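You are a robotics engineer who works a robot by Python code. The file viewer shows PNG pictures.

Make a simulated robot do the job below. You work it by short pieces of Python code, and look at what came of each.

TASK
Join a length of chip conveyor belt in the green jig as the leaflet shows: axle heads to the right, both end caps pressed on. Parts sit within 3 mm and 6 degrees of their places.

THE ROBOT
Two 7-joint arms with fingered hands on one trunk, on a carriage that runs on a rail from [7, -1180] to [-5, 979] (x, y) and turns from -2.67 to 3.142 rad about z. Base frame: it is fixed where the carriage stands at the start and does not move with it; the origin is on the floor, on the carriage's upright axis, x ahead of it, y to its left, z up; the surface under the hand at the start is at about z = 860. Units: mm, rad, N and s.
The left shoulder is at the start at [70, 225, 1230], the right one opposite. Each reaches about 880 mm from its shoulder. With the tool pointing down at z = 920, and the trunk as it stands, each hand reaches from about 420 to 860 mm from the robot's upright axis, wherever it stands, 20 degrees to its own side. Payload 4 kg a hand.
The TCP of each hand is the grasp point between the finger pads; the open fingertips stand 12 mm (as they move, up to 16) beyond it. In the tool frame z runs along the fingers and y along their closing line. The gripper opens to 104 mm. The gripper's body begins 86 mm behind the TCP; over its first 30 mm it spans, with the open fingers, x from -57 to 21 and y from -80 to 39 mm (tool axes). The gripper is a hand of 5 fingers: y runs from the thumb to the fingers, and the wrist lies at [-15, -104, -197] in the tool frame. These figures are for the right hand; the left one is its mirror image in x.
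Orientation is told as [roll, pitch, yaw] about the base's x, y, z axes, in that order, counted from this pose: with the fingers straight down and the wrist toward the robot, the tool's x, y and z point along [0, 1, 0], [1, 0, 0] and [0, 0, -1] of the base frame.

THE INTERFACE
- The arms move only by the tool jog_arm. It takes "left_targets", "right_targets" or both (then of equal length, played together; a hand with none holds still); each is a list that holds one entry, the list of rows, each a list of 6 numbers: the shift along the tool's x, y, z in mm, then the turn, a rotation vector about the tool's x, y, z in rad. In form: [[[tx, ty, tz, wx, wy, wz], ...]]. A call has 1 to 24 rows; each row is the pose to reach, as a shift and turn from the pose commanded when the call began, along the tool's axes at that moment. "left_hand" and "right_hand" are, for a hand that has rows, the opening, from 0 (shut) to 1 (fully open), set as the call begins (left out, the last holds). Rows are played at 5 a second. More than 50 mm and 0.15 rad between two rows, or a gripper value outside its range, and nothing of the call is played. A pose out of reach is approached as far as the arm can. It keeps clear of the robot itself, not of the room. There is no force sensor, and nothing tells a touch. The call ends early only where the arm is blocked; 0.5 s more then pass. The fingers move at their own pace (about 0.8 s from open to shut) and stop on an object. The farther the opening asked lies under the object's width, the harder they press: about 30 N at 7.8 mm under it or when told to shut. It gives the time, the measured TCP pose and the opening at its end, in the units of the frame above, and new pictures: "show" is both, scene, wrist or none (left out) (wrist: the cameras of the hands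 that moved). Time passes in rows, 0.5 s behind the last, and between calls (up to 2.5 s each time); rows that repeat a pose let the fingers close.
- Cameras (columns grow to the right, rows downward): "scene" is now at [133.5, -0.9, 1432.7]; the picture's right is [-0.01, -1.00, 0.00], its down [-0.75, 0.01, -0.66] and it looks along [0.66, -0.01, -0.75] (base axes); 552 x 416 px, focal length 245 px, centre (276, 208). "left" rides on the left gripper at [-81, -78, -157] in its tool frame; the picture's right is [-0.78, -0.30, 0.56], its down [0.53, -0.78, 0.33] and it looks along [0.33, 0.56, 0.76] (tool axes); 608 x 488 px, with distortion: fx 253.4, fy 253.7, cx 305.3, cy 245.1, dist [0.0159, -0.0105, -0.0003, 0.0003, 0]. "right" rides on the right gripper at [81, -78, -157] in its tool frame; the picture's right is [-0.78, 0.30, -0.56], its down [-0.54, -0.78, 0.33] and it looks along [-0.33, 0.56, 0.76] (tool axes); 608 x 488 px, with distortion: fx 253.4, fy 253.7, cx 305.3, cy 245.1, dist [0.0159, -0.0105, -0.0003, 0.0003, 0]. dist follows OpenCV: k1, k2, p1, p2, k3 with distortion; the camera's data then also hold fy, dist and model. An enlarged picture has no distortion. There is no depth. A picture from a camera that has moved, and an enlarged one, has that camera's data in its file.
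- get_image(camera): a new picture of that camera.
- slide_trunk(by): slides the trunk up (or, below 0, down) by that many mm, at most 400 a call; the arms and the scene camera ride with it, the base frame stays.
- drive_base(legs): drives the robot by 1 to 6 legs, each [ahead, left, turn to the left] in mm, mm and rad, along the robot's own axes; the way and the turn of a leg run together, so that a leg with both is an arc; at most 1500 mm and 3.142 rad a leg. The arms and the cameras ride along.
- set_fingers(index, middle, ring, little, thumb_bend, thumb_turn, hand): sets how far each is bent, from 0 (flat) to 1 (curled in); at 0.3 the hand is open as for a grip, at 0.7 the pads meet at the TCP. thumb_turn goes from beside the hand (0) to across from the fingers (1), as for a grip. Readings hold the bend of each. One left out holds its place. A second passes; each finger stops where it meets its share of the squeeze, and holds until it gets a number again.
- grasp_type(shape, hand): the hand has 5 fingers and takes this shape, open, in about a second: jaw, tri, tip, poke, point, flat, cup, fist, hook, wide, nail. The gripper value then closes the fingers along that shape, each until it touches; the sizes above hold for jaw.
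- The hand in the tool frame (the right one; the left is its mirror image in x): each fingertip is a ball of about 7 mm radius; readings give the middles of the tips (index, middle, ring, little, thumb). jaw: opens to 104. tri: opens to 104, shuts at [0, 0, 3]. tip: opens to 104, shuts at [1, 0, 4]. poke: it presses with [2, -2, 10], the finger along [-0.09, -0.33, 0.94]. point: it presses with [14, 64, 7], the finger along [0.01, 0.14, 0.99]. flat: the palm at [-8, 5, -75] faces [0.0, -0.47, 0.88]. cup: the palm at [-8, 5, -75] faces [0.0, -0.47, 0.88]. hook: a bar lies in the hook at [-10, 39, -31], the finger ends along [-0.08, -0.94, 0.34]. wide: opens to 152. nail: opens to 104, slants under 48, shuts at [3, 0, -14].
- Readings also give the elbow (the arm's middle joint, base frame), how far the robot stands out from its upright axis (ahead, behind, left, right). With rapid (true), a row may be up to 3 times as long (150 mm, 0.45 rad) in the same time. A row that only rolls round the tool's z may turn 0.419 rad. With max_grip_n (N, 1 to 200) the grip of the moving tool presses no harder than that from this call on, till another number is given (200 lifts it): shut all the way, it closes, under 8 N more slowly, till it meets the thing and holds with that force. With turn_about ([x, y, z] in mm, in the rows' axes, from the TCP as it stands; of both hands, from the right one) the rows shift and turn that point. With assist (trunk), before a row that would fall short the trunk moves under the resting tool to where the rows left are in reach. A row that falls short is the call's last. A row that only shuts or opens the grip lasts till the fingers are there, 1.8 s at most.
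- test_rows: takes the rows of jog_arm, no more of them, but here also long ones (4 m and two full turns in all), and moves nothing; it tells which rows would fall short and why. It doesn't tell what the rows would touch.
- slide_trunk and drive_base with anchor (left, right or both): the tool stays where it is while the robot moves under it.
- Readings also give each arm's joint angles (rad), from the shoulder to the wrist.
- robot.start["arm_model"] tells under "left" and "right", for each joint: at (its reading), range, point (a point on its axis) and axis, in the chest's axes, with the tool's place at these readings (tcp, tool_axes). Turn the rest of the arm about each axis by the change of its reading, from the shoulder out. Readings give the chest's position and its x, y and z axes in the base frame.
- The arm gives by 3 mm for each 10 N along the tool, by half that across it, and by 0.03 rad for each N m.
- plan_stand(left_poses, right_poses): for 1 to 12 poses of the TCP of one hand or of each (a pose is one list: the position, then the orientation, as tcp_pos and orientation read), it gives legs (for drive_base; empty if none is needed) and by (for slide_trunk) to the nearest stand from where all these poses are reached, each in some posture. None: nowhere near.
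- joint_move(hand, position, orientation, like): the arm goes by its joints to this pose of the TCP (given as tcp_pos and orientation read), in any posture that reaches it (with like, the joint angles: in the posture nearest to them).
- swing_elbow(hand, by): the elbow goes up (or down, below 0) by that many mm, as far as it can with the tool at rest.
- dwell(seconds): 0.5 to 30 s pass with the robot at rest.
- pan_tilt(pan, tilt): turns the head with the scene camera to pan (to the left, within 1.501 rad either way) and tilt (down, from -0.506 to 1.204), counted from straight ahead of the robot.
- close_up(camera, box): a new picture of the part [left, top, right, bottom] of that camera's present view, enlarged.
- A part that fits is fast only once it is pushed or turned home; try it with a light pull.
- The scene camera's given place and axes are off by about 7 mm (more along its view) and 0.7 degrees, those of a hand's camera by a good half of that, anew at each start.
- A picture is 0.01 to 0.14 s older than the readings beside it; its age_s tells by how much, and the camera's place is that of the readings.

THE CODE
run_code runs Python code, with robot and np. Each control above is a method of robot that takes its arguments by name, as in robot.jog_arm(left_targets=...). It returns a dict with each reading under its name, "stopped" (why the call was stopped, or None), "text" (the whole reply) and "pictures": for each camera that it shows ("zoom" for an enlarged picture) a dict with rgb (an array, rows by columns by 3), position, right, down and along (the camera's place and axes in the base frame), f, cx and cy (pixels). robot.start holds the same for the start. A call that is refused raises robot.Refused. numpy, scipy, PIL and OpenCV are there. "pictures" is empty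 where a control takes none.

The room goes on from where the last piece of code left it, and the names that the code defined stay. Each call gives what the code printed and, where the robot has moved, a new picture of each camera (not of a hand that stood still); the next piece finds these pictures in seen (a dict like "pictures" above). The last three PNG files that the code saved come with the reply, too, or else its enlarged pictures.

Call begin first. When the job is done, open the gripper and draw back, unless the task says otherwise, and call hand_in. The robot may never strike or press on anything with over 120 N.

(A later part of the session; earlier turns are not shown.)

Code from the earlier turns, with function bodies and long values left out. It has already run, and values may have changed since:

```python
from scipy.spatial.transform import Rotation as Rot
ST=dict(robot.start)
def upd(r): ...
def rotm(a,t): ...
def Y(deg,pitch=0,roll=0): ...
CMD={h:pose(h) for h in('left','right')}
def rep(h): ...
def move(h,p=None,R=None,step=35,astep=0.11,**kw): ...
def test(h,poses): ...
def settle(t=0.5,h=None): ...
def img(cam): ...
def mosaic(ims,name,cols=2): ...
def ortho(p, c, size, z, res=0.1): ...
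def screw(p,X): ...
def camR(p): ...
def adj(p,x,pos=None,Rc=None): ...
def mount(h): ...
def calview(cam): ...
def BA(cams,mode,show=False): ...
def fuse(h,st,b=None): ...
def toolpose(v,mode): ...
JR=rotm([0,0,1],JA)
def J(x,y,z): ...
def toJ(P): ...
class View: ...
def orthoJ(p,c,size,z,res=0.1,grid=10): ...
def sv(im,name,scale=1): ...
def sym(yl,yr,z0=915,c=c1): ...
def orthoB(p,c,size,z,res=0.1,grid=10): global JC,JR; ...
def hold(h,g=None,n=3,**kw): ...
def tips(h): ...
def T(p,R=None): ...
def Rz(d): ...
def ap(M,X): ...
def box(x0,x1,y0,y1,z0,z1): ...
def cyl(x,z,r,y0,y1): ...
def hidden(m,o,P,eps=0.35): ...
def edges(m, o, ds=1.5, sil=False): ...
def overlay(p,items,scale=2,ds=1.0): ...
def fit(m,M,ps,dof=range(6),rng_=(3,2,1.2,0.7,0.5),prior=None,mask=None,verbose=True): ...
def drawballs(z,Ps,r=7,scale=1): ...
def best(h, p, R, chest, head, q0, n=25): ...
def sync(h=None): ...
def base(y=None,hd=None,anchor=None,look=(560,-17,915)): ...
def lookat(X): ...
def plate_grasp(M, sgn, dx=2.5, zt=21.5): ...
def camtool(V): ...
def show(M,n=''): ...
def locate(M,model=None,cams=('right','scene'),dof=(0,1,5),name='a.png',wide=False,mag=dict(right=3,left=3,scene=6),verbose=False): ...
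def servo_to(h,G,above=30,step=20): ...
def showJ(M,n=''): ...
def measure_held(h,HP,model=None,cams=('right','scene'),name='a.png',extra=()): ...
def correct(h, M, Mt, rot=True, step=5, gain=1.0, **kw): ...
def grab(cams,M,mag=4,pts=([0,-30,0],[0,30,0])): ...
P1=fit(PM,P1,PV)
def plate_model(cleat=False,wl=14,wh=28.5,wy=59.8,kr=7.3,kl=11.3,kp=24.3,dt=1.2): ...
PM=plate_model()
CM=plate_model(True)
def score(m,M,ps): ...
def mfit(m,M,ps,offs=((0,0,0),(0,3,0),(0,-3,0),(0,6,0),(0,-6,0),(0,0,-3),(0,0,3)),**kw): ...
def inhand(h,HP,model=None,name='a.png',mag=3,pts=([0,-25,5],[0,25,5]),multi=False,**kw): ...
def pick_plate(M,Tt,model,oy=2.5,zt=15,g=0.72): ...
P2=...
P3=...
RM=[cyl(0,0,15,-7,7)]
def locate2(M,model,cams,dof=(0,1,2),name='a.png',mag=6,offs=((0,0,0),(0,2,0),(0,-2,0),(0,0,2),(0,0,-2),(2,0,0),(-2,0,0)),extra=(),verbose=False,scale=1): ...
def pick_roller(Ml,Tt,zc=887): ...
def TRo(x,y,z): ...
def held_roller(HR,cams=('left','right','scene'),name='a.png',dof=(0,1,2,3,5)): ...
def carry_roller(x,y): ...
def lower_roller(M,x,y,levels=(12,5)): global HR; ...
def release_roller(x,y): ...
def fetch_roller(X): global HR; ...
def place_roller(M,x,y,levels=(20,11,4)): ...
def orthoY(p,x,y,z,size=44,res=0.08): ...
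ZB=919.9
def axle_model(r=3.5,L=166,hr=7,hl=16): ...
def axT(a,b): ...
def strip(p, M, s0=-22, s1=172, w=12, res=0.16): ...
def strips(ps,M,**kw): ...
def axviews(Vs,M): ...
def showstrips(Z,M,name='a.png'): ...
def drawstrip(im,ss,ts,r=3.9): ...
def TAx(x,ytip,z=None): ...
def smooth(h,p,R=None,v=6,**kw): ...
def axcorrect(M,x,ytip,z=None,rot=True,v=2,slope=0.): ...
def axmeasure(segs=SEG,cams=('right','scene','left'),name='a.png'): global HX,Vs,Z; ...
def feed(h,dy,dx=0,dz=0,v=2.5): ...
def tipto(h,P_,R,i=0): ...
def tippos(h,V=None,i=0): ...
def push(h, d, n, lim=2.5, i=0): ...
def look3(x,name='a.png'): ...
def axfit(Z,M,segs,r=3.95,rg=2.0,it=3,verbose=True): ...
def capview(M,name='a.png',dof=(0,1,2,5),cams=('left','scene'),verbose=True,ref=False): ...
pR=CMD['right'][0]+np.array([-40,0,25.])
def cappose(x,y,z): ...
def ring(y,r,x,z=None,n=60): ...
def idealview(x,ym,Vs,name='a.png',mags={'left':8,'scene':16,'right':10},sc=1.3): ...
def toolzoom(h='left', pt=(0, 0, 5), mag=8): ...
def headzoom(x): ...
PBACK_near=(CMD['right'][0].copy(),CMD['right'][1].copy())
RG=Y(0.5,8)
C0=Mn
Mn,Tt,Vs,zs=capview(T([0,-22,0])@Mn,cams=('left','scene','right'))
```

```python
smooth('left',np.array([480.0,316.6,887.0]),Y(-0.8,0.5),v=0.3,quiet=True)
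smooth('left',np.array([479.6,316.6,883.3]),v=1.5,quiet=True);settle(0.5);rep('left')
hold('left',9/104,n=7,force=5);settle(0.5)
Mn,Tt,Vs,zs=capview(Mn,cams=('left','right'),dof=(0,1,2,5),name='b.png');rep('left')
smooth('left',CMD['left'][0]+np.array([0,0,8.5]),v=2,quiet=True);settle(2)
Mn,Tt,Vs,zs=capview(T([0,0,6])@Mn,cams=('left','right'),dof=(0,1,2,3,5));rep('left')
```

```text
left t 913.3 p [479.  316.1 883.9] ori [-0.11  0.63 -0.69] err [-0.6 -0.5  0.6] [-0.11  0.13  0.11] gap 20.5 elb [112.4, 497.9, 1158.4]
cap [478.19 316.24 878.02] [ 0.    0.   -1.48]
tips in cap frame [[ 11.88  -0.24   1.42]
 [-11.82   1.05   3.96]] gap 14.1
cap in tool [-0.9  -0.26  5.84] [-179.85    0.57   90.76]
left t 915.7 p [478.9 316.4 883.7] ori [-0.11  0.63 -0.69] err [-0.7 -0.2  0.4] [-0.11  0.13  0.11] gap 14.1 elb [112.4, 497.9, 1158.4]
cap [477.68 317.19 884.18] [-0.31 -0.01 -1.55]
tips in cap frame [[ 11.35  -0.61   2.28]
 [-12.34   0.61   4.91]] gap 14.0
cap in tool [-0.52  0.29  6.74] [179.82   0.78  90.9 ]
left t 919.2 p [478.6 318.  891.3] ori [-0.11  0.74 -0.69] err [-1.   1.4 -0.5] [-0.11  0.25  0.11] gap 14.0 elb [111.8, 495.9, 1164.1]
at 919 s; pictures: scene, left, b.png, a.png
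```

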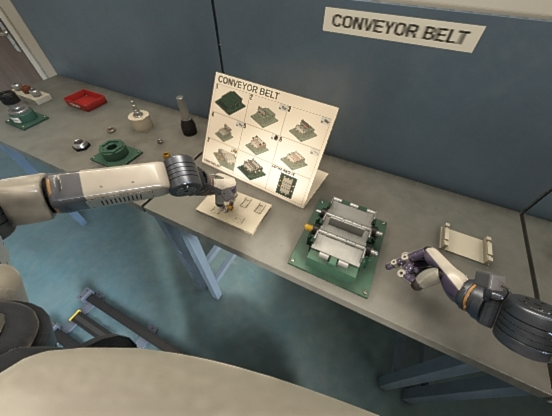

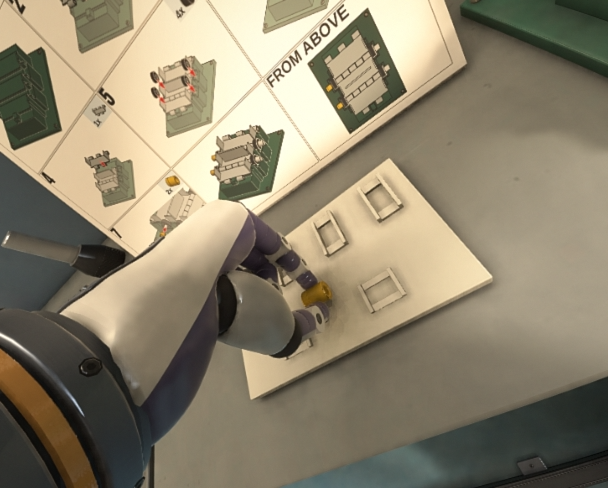

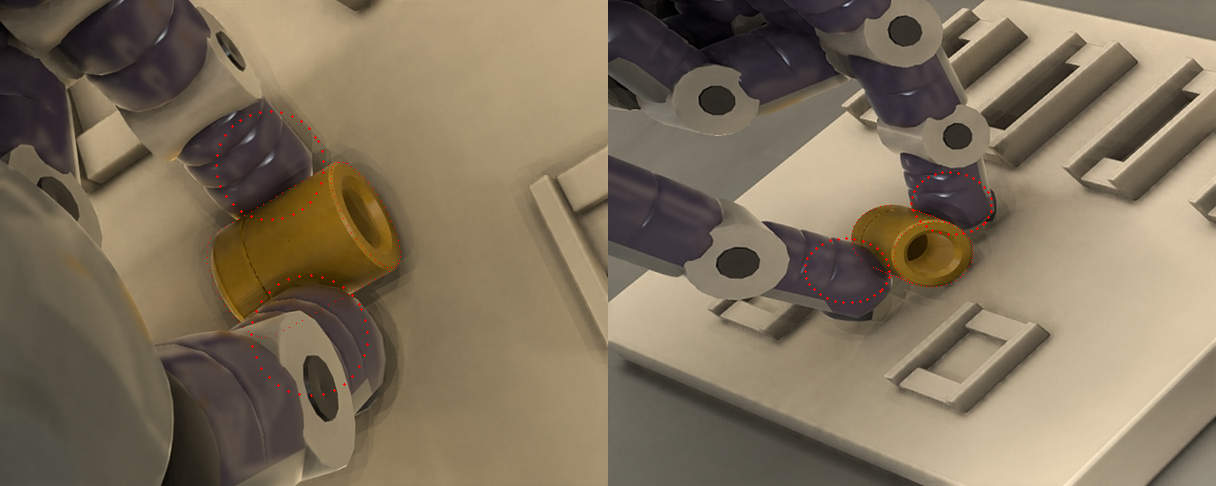

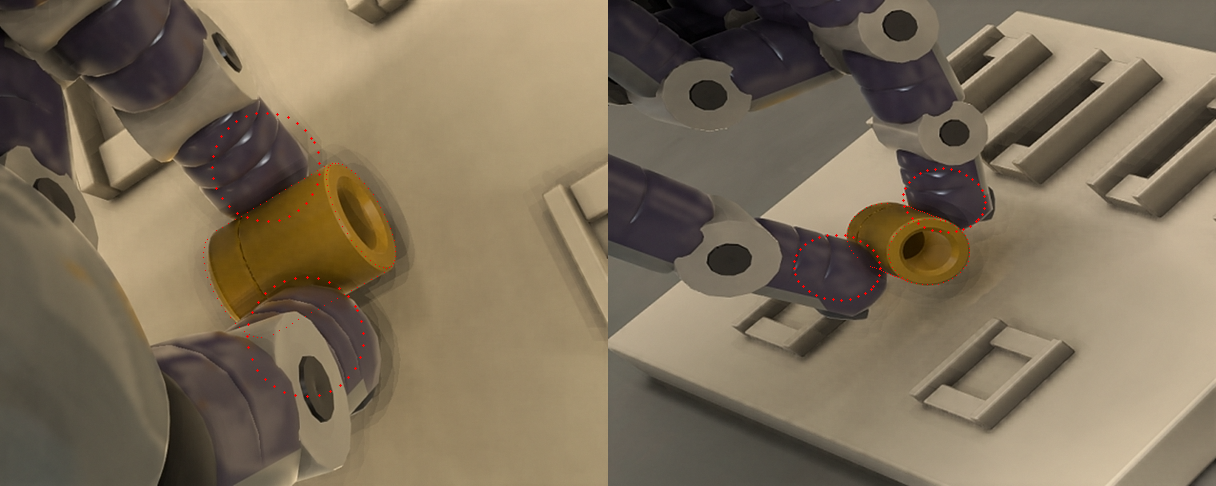

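```python
CT=T([-0.6,-0.3,5.6],Rot.from_euler('xyz',[179.8,0.6,90.6],degrees=True).as_matrix())
Tg=cappose(31.5,92+12+10,ZB)@np.linalg.inv(CT);show(Tg)
print(test('left',[(Tg[:3,3],Tg[:3,:3]),(Tg[:3,3]+[0,-30,0],Tg[:3,:3])])['every row is in reach'])
smooth('left',np.array([479,314,926.]),v=8,quiet=True)
smooth('left',np.array([530,135,926.]),Tg[:3,:3],v=16,quiet=True)
smooth('left',Tg[:3,3],Tg[:3,:3],v=8);settle()
lookat(J(0,40,915))
Mn,Tt,Vs,zs=capview(cappose(31.5,114,ZB),cams=('left','right','scene'),dof=(0,1,2,3,5),ref=True,name='b.png');print(toJ(Mn[:3,3]));print([[o[3] for o in V.obs] for V in Vs.values()])
idealview(31.5,104,Vs)
```

```text
[558.84  97.9  925.5 ] [-179.4    -0.21   91.04]
every row is in reach
left fingertips at the last pose, as now bent (base frame): [[570.0, 67.0, 921.0], [556.0, 75.0, 982.0], [553.0, 92.0, 989.0], [552.0, 104.0, 994.0], [545.0, 67.0, 923.0]]

left t 927.1 p [558.2  97.4 925.7] ori [0.11 0.34 0.74] err [-0.64 -0.5   0.2 ] [-0.09 -0.26 -0.3 ] gap 14.0 elb [279.5, 379.3, 1125.6]
cap [558.35  97.23 919.09] [ 2.39 -0.05  1.81]
tips in cap frame [[ 11.39  -0.59   2.03]
 [-12.26   1.52   4.44]] gap 14.0
cap in tool [-0.83  0.22  6.39] [-177.7     0.46   88.99]
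[ 31.36 113.91 919.09]
[[2], [0], [0, 1, 2, 3]]
at 929 s; pictures: scene, left, b.png, a.png
```

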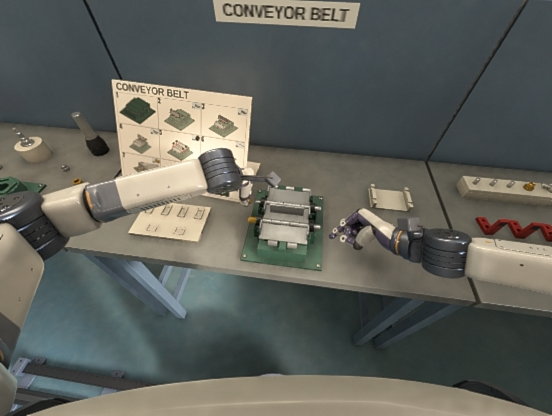

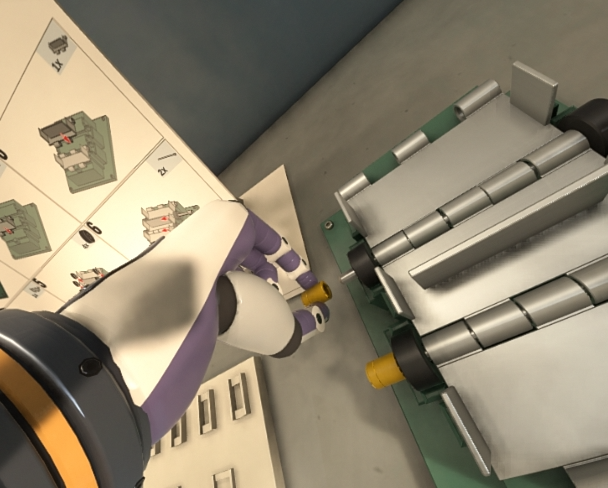

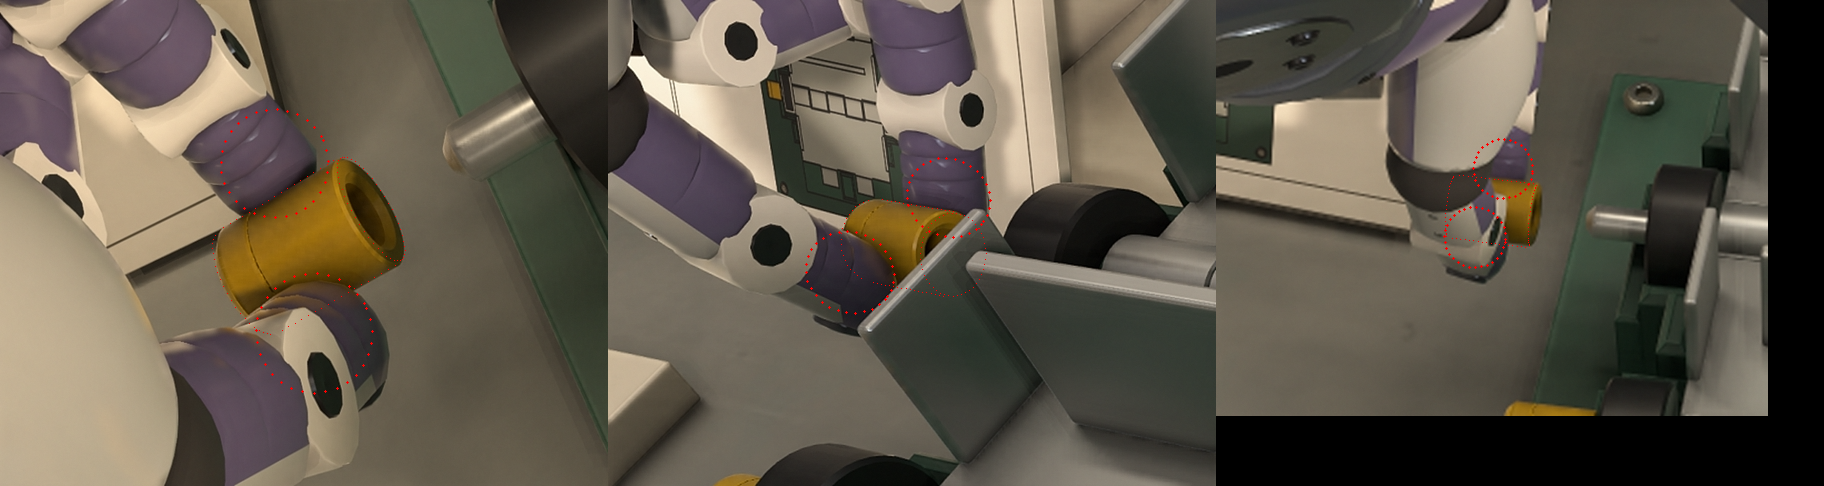

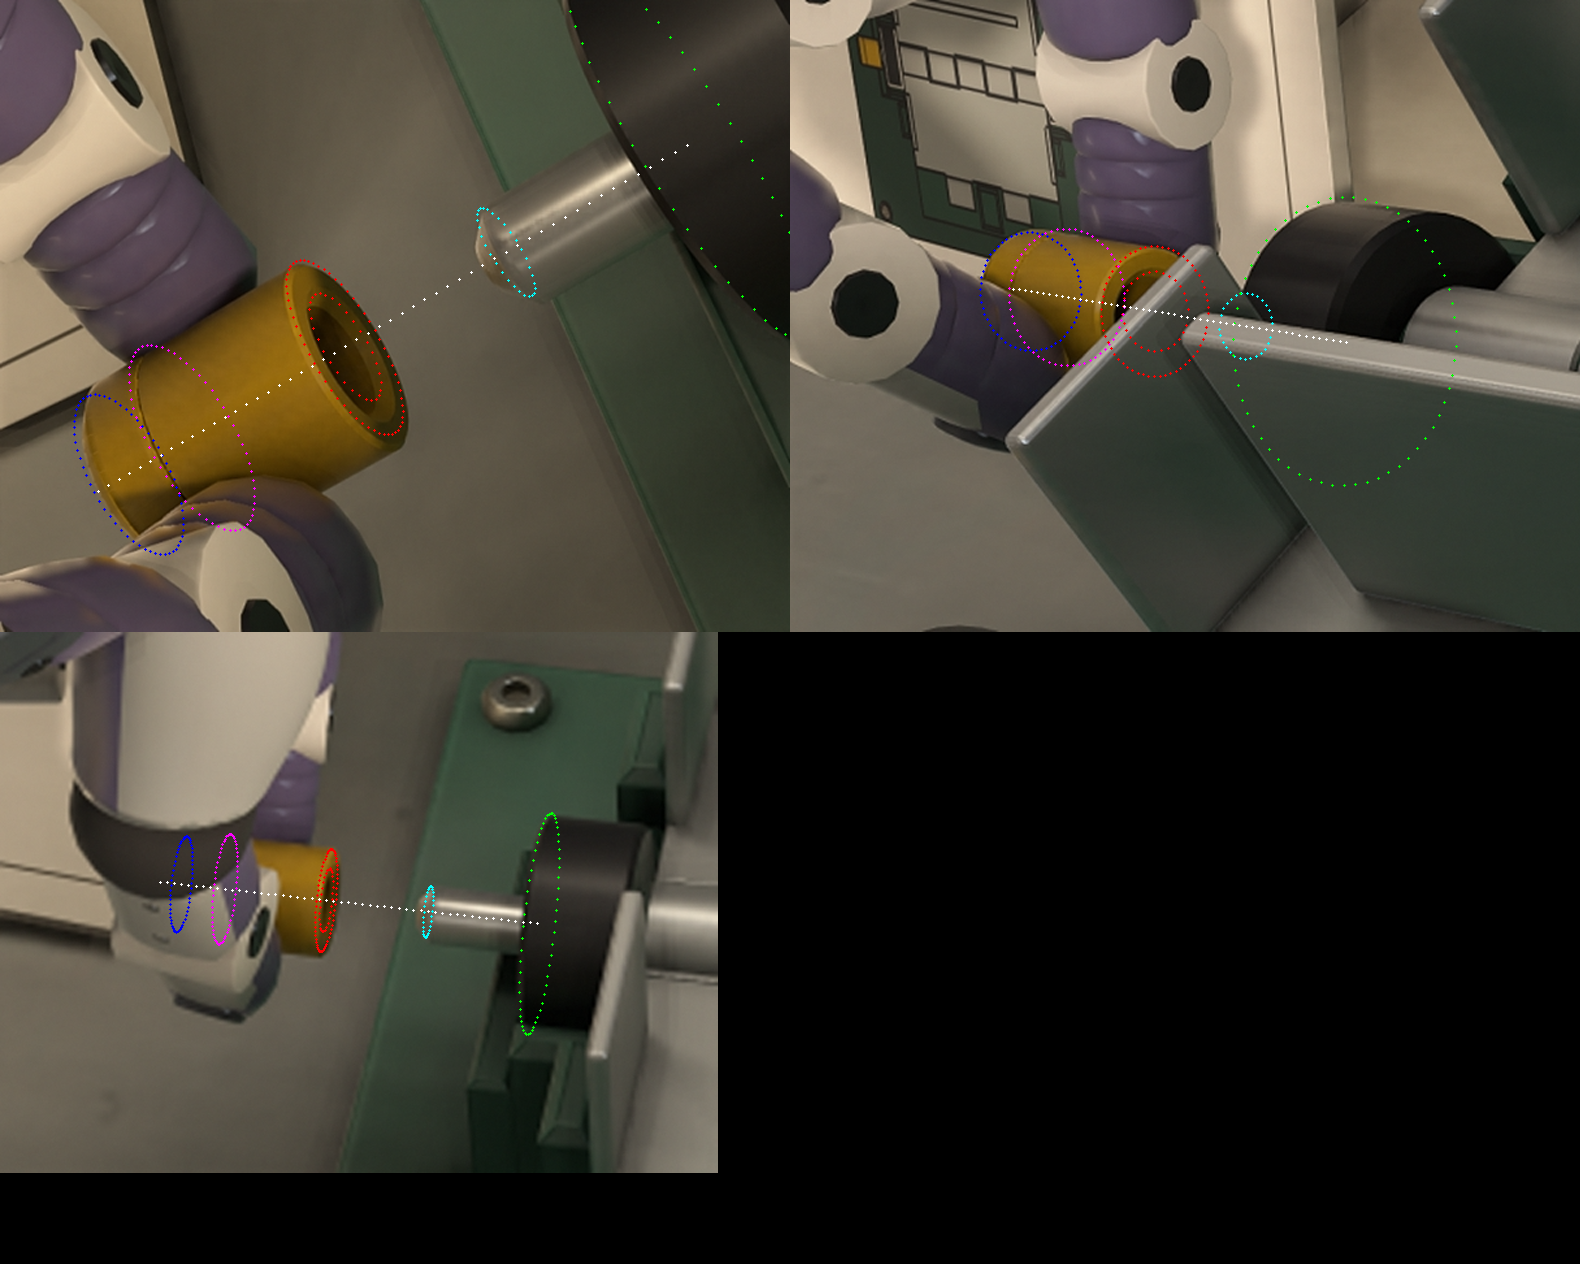

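```python
pB,RB=PBACK_near
move('right',pB+JR@np.array([0,-25,0.]),RB,step=15,astep=0.08,quiet=True)
move('right',pB+JR@np.array([63,-20,0.]),RB,step=12)
feed('right',14,v=4);settle()
V=View('right');tp=toJ(tippos('right',V));print(tp,toJ(tippos('right')))
sv(drawballs(V.zoom(J(31.5,-92,ZB),6),[tippos('right',V)]),'a.png',1)
```

```text
right t 931.8 p [ 559.1 -138.5  921.1] ori [ 50.02   0.17 -12.03] err [ 1.01 -1.19  2.63] [ 0.05  0.16 -0.03] gap 0.0 elb [299.9, -541.6, 1168.8]
right no screws
[  31.19 -103.92  918.9 ] [  31.19 -103.92  918.9 ]
at 934 s; pictures: scene, right, a.png
```

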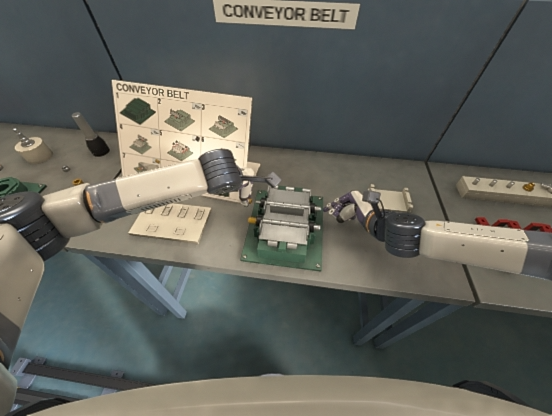

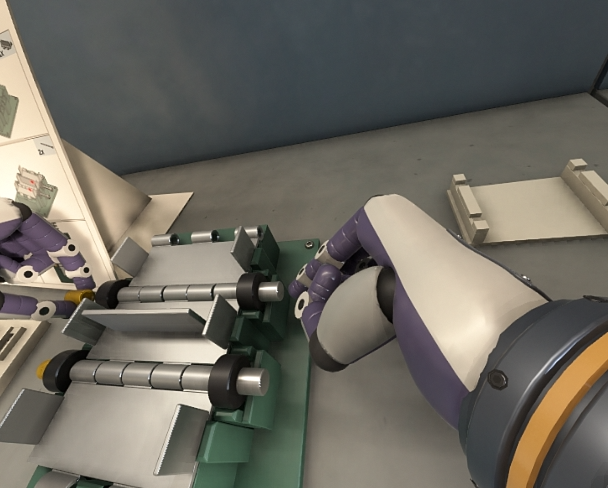

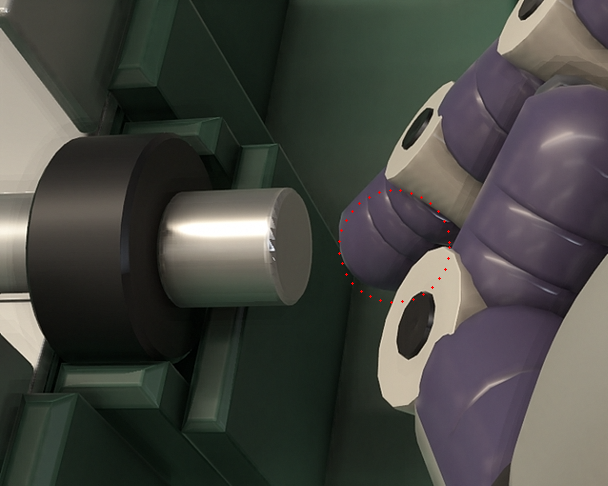

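```python
feed('right',6.3,dz=0.4,v=1.5);print(toJ(tippos('right')))
feed('left',-10,dx=0.2,dz=0.2,v=2)
Vs={c:View(c,verbose=False) for c in('left','scene','right')}
idealview(31.5,94,Vs);rep('left');sv(headzoom(31.5),'b.png',1)
```

```text
[ 31.05 -97.34 920.23]
left t 939.0 p [559.5  87.8 925.2] ori [0.11 0.34 0.74] err [ 0.38 -0.1  -0.5 ] [-0.09 -0.26 -0.3 ] gap 13.1 elb [281.0, 372.0, 1126.0]
at 939 s; pictures: scene, right, left, a.png, b.png
```

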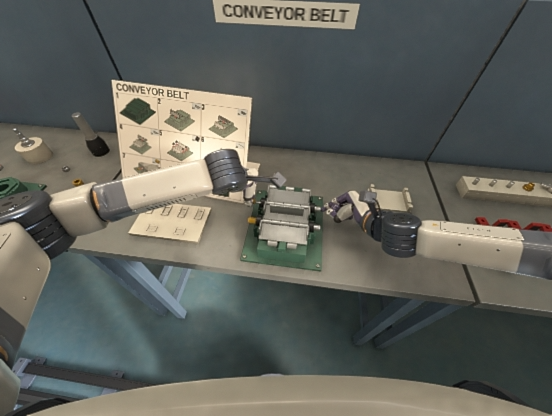

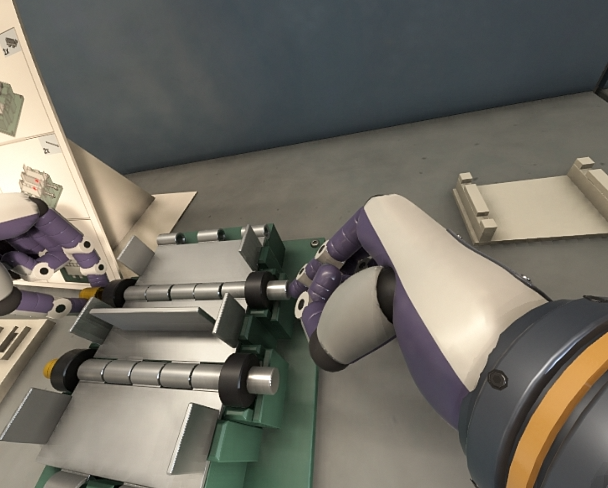

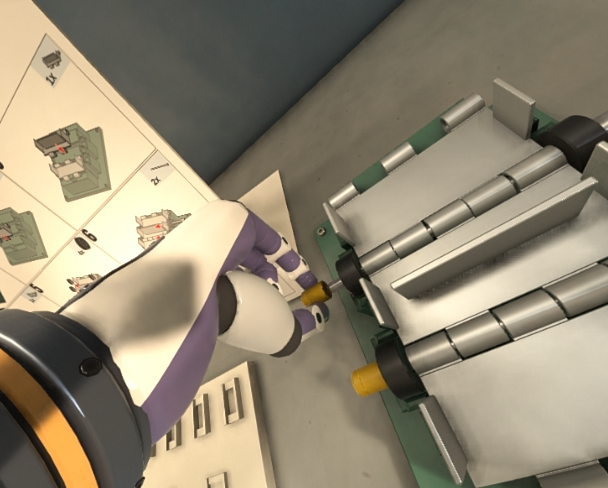

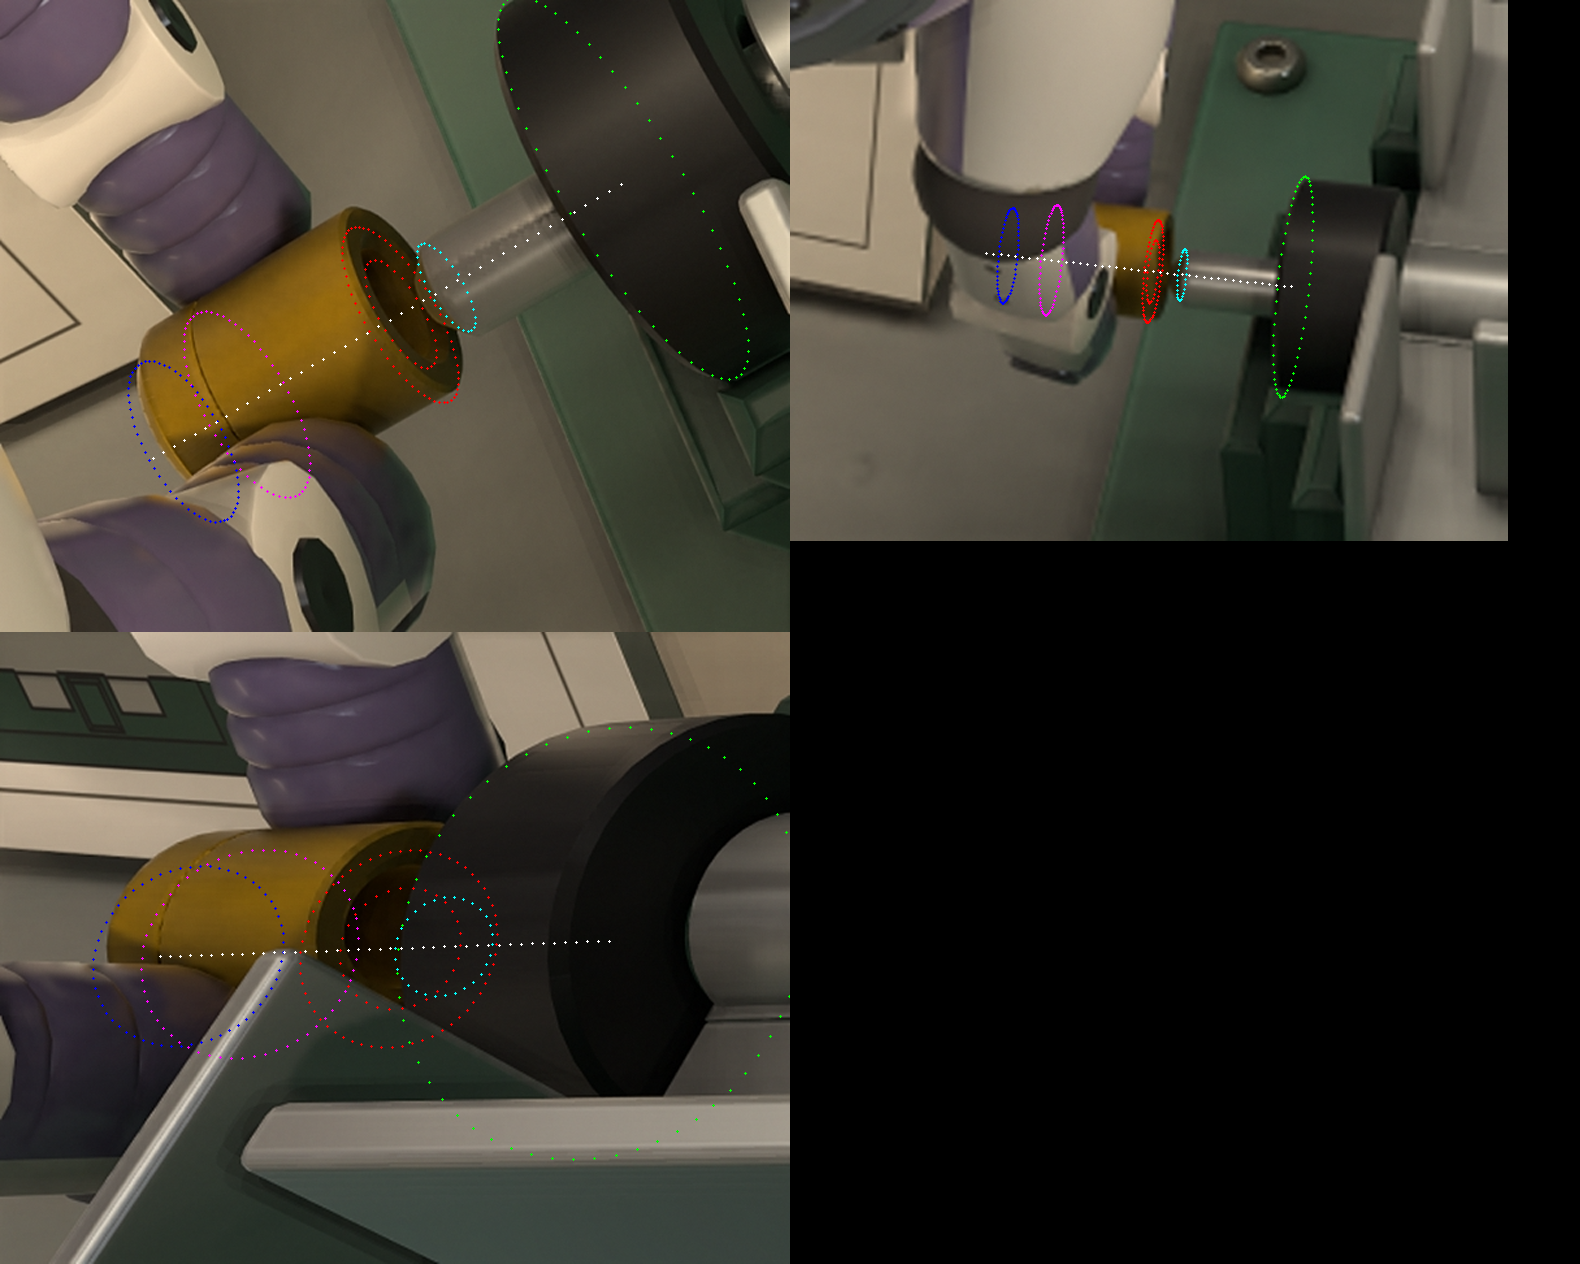

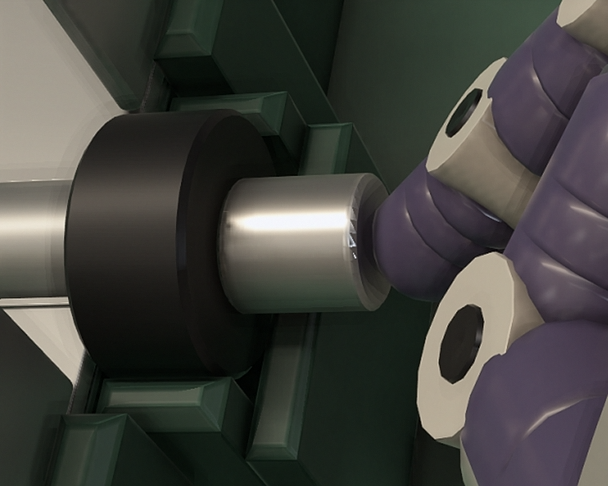

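```python
feed('left',-0.8,dx=-0.9,dz=-0.1,v=0.5)
feed('left',-6.2,v=1.1)
Vs={c:View(c,verbose=False) for c in('left','scene')}
idealview(31.5,87,Vs);rep('left');t0=toolzoom()
```

```text
left t 943.7 p [557.3  81.6 924.6] ori [0.11 0.34 0.74] err [-0.97  0.7  -1.  ] [-0.09 -0.26 -0.3 ] gap 10.6 elb [287.4, 365.8, 1120.8]
at 944 s; pictures: scene, left, a.png
```

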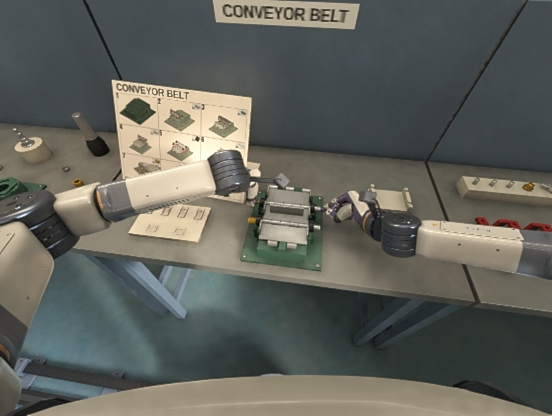

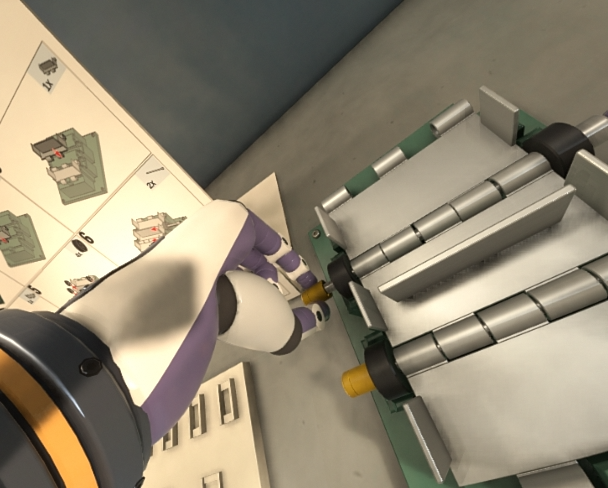

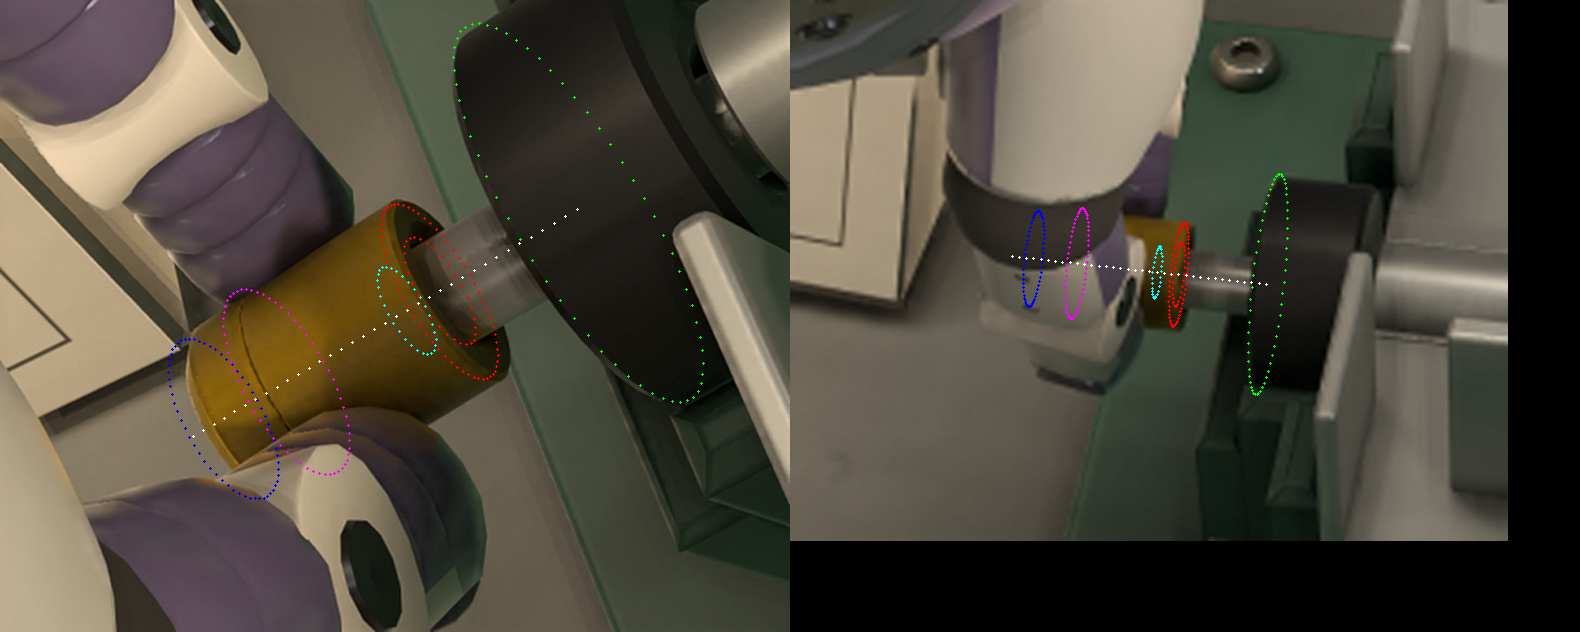

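```python
feed('left',-5,v=1.0);t1=toolzoom()
feed('left',-4.5,v=0.8);t2=toolzoom()
Vs={c:View(c,verbose=False) for c in('left','scene')}
idealview(31.5,77,Vs);rep('left');mosaic([t0,t1,t2,headzoom(31.5)],'b.png',2)
```

```text
left t 950.4 p [557.9  71.3 924.9] ori [0.11 0.46 0.74] err [-0.45 -0.1  -0.7 ] [-0.09 -0.14 -0.3 ] gap 9.2 elb [290.9, 363.6, 1121.9]
at 950 s; pictures: scene, right, left, a.png, b.png
```

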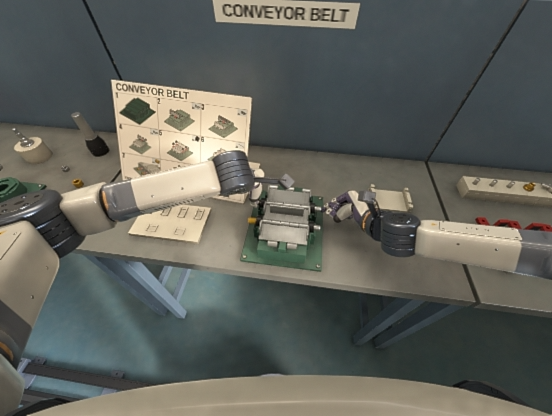

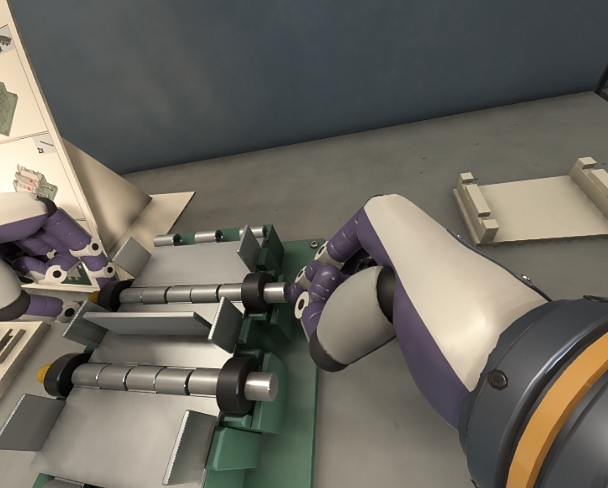

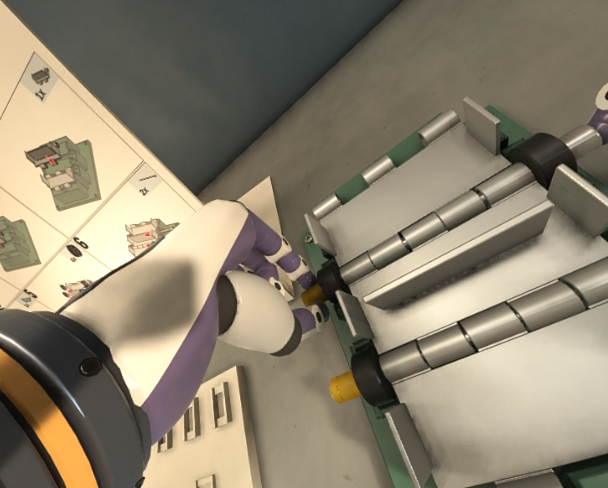

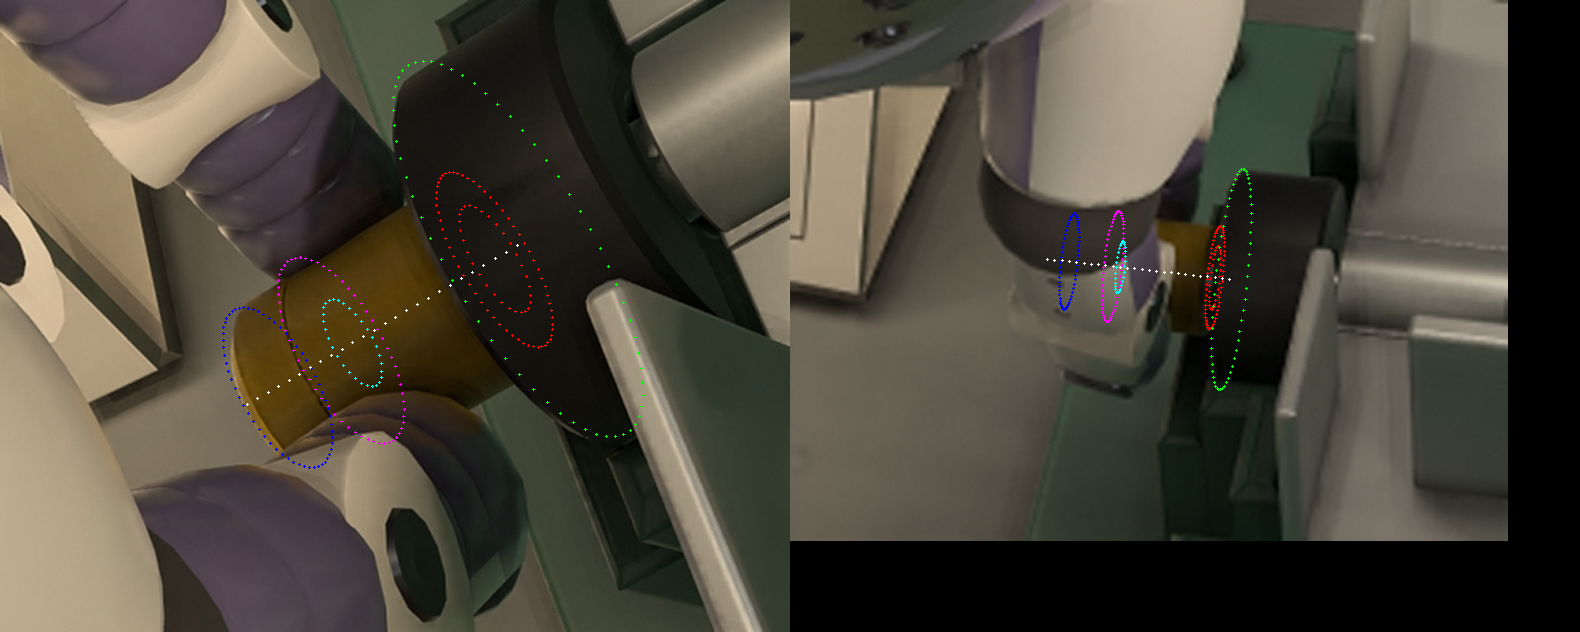

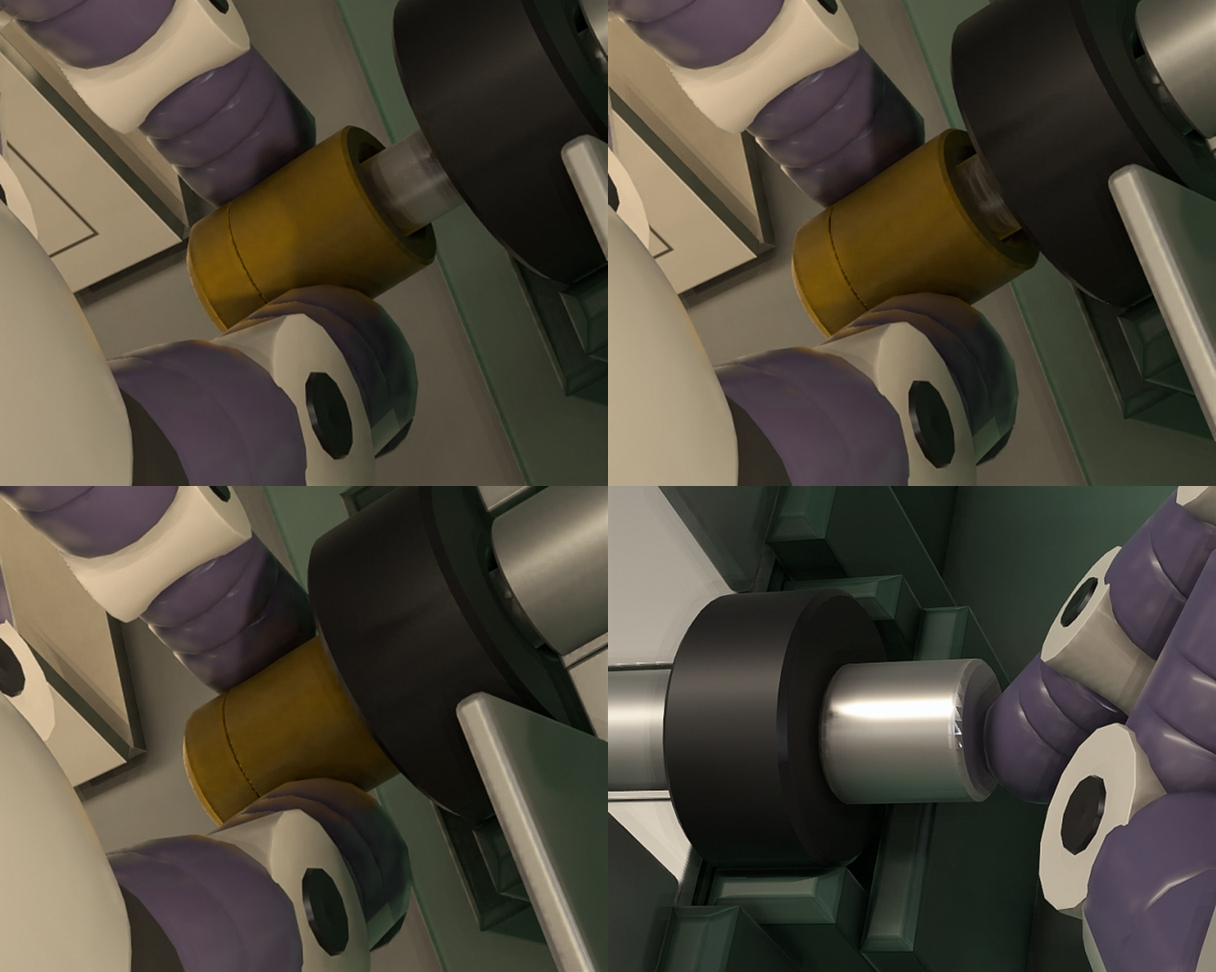

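```python
V=View('right');rep('right')
items=[(PM,P1),(CM,P2),(PM,P3)]+[(RM,T(J(x,y,ZB),JR)) for x in(-31.5,31.5) for y in(-67.8,67.8)]
zs_=[V.zoom(J(-31.5,-70,ZB),3),V.zoom(J(31.5,-70,ZB),3)]
Vs_=View('scene')
mosaic([overlay(z,items,1.3) for z in zs_]+[overlay(Vs_.zoom(J(0,0,ZB),5),items,1.4)],'a.png',2)
```

```text
right no screws
right t 950.4 p [ 561.4 -118.7  917.8] ori [ 49.9    0.23 -12.38] err [ 3.46 -1.69 -1.07] [-0.04  0.24 -0.38] gap 0.0 elb [318.0, -527.9, 1158.3]
scene screws [0, 1, 3] corr [-0.69  0.62 -0.15  0.72  0.56 -0.45] res [-0.05 -0.01  0.03 -0.02  0.02  0.04]
at 950 s; pictures: a.png
```

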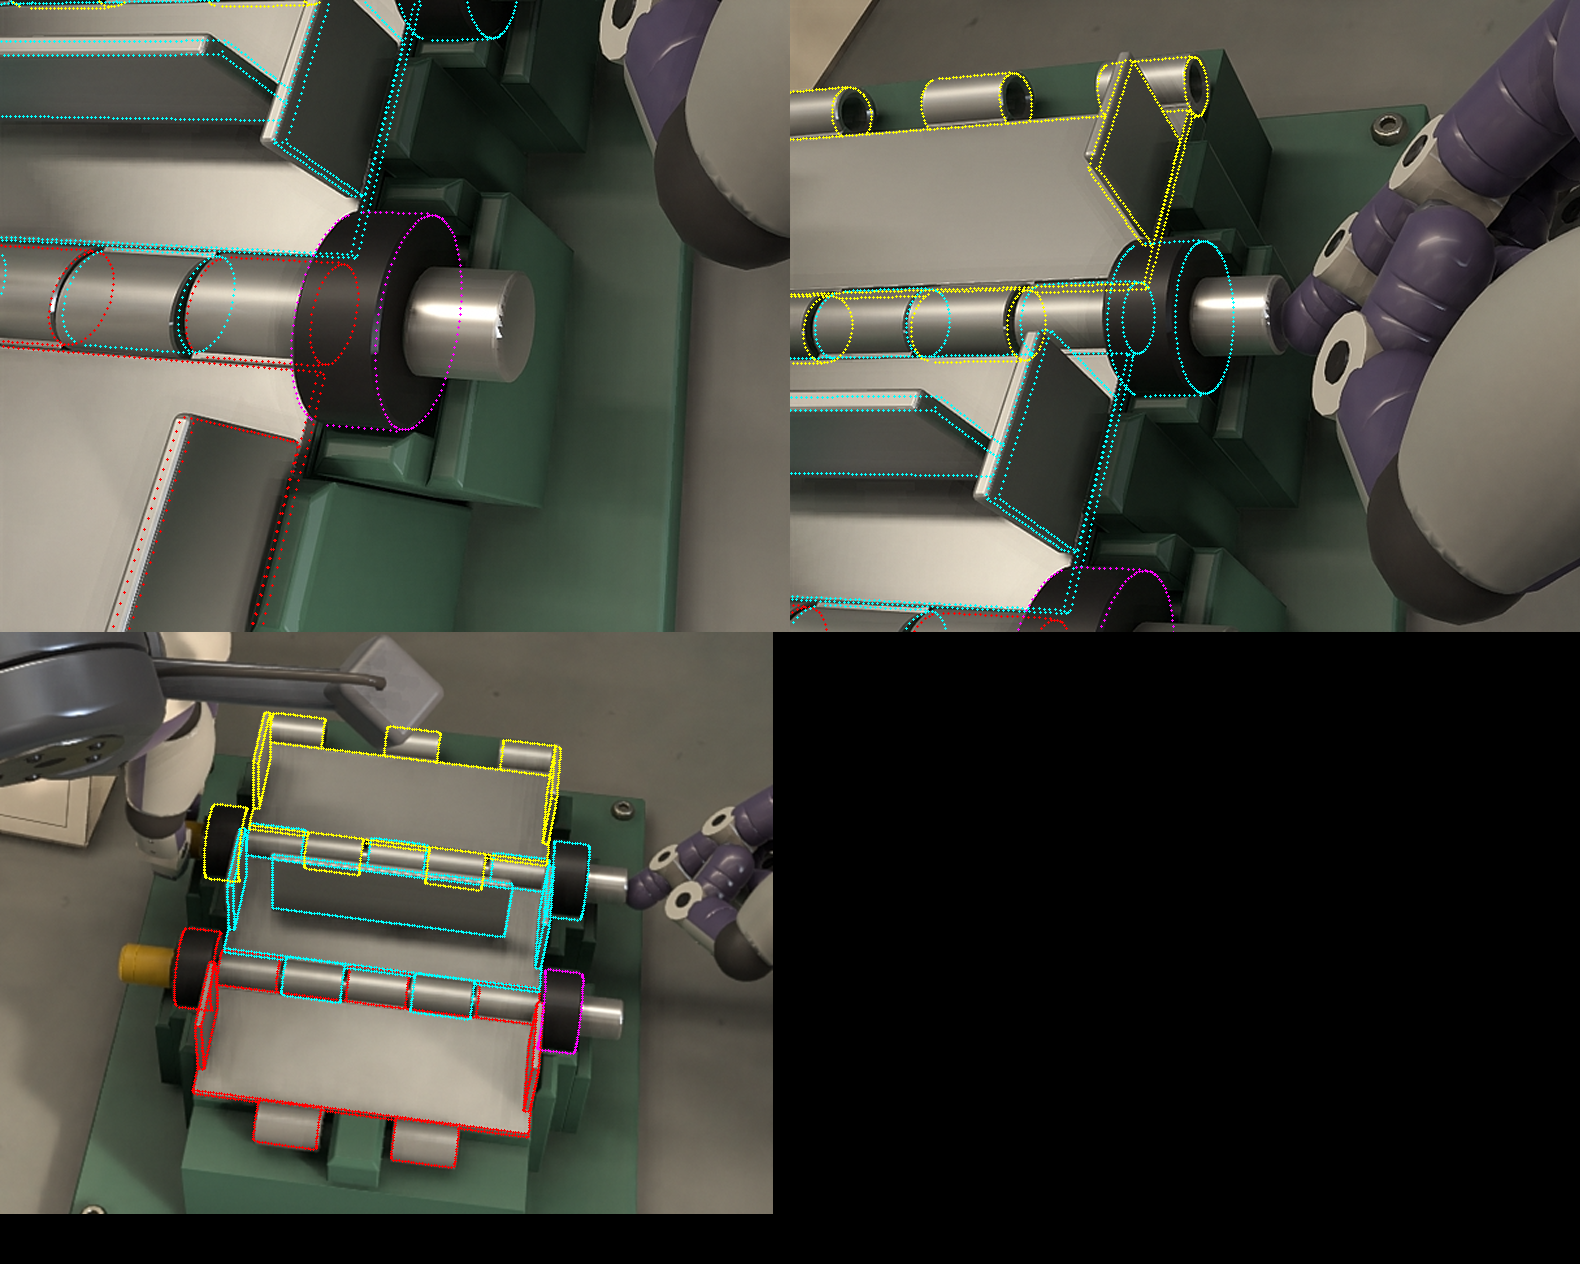

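```python
PIN_far=(CMD['left'][0].copy(),CMD['left'][1].copy())
hold('left',24/104,n=6,force=5)
smooth('left',CMD['left'][0]+JR@np.array([0,14,0.]),v=3,quiet=True)
smooth('left',CMD['left'][0]+JR@np.array([-25,45,40.]),v=8,quiet=True);settle()
upd(robot.grasp_type(shape='poke',hand='left'));print(ST['left_fingertips'],ST['right_fingertips'],ST['left_finger_gap'],ST['left_bend'],ST['right_bend'])
for yw,rl in ((12,-50),(15,-55),(20,-55),(12,-60)):
    R=Y(yw,0,rl);r=test('left',[(tipto('left',J(20,150,940),R),R),(tipto('left',J(31.5,103,ZB),R),R),(tipto('left',J(-31.5,103,ZB),R),R)])
Vs={c:View(c,verbose=False) for c in('left','scene')}
idealview(31.5,77,Vs)
```

```text
[[-0.9, 6.8, 5.1], [9.4, -4.1, -41.6], [25.2, -6.9, -50.3], [38.5, -8.2, -56.8], [-9.4, 0.6, -37.8]] [[0.1, 12.2, 6.1], [-8.8, -3.2, -47.4], [-25.2, -6.6, -54.7], [-38.3, -8.2, -63.2], [6.2, -3.1, -41.2]] 0.0 [0.67, 0.9, 0.92, 0.93, 1.0, 0.95] [0.63, 0.93, 0.95, 0.96, 1.0, 1.0]
every row is in reach
left fingertips at the last pose, as now bent (base frame): [[495.0, 86.0, 920.0], [476.0, 124.0, 942.0], [469.0, 140.0, 935.0], [465.0, 154.0, 930.0], [484.0, 111.0, 954.0]]
every row is in reach
left fingertips at the last pose, as now bent (base frame): [[495.0, 86.0, 920.0], [473.0, 125.0, 938.0], [466.0, 140.0, 930.0], [462.0, 153.0, 923.0], [482.0, 113.0, 952.0]]
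every row is in reach
left fingertips at the last pose, as now bent (base frame): [[495.0, 86.0, 920.0], [470.0, 123.0, 938.0], [462.0, 137.0, 930.0], [456.0, 149.0, 923.0], [479.0, 112.0, 952.0]]
every row is in reach
left fingertips at the last pose, as now bent (base frame): [[495.0, 86.0, 920.0], [475.0, 127.0, 934.0], [469.0, 142.0, 925.0], [465.0, 154.0, 917.0], [483.0, 116.0, 949.0]]
at 962 s; pictures: scene, left, a.png
```

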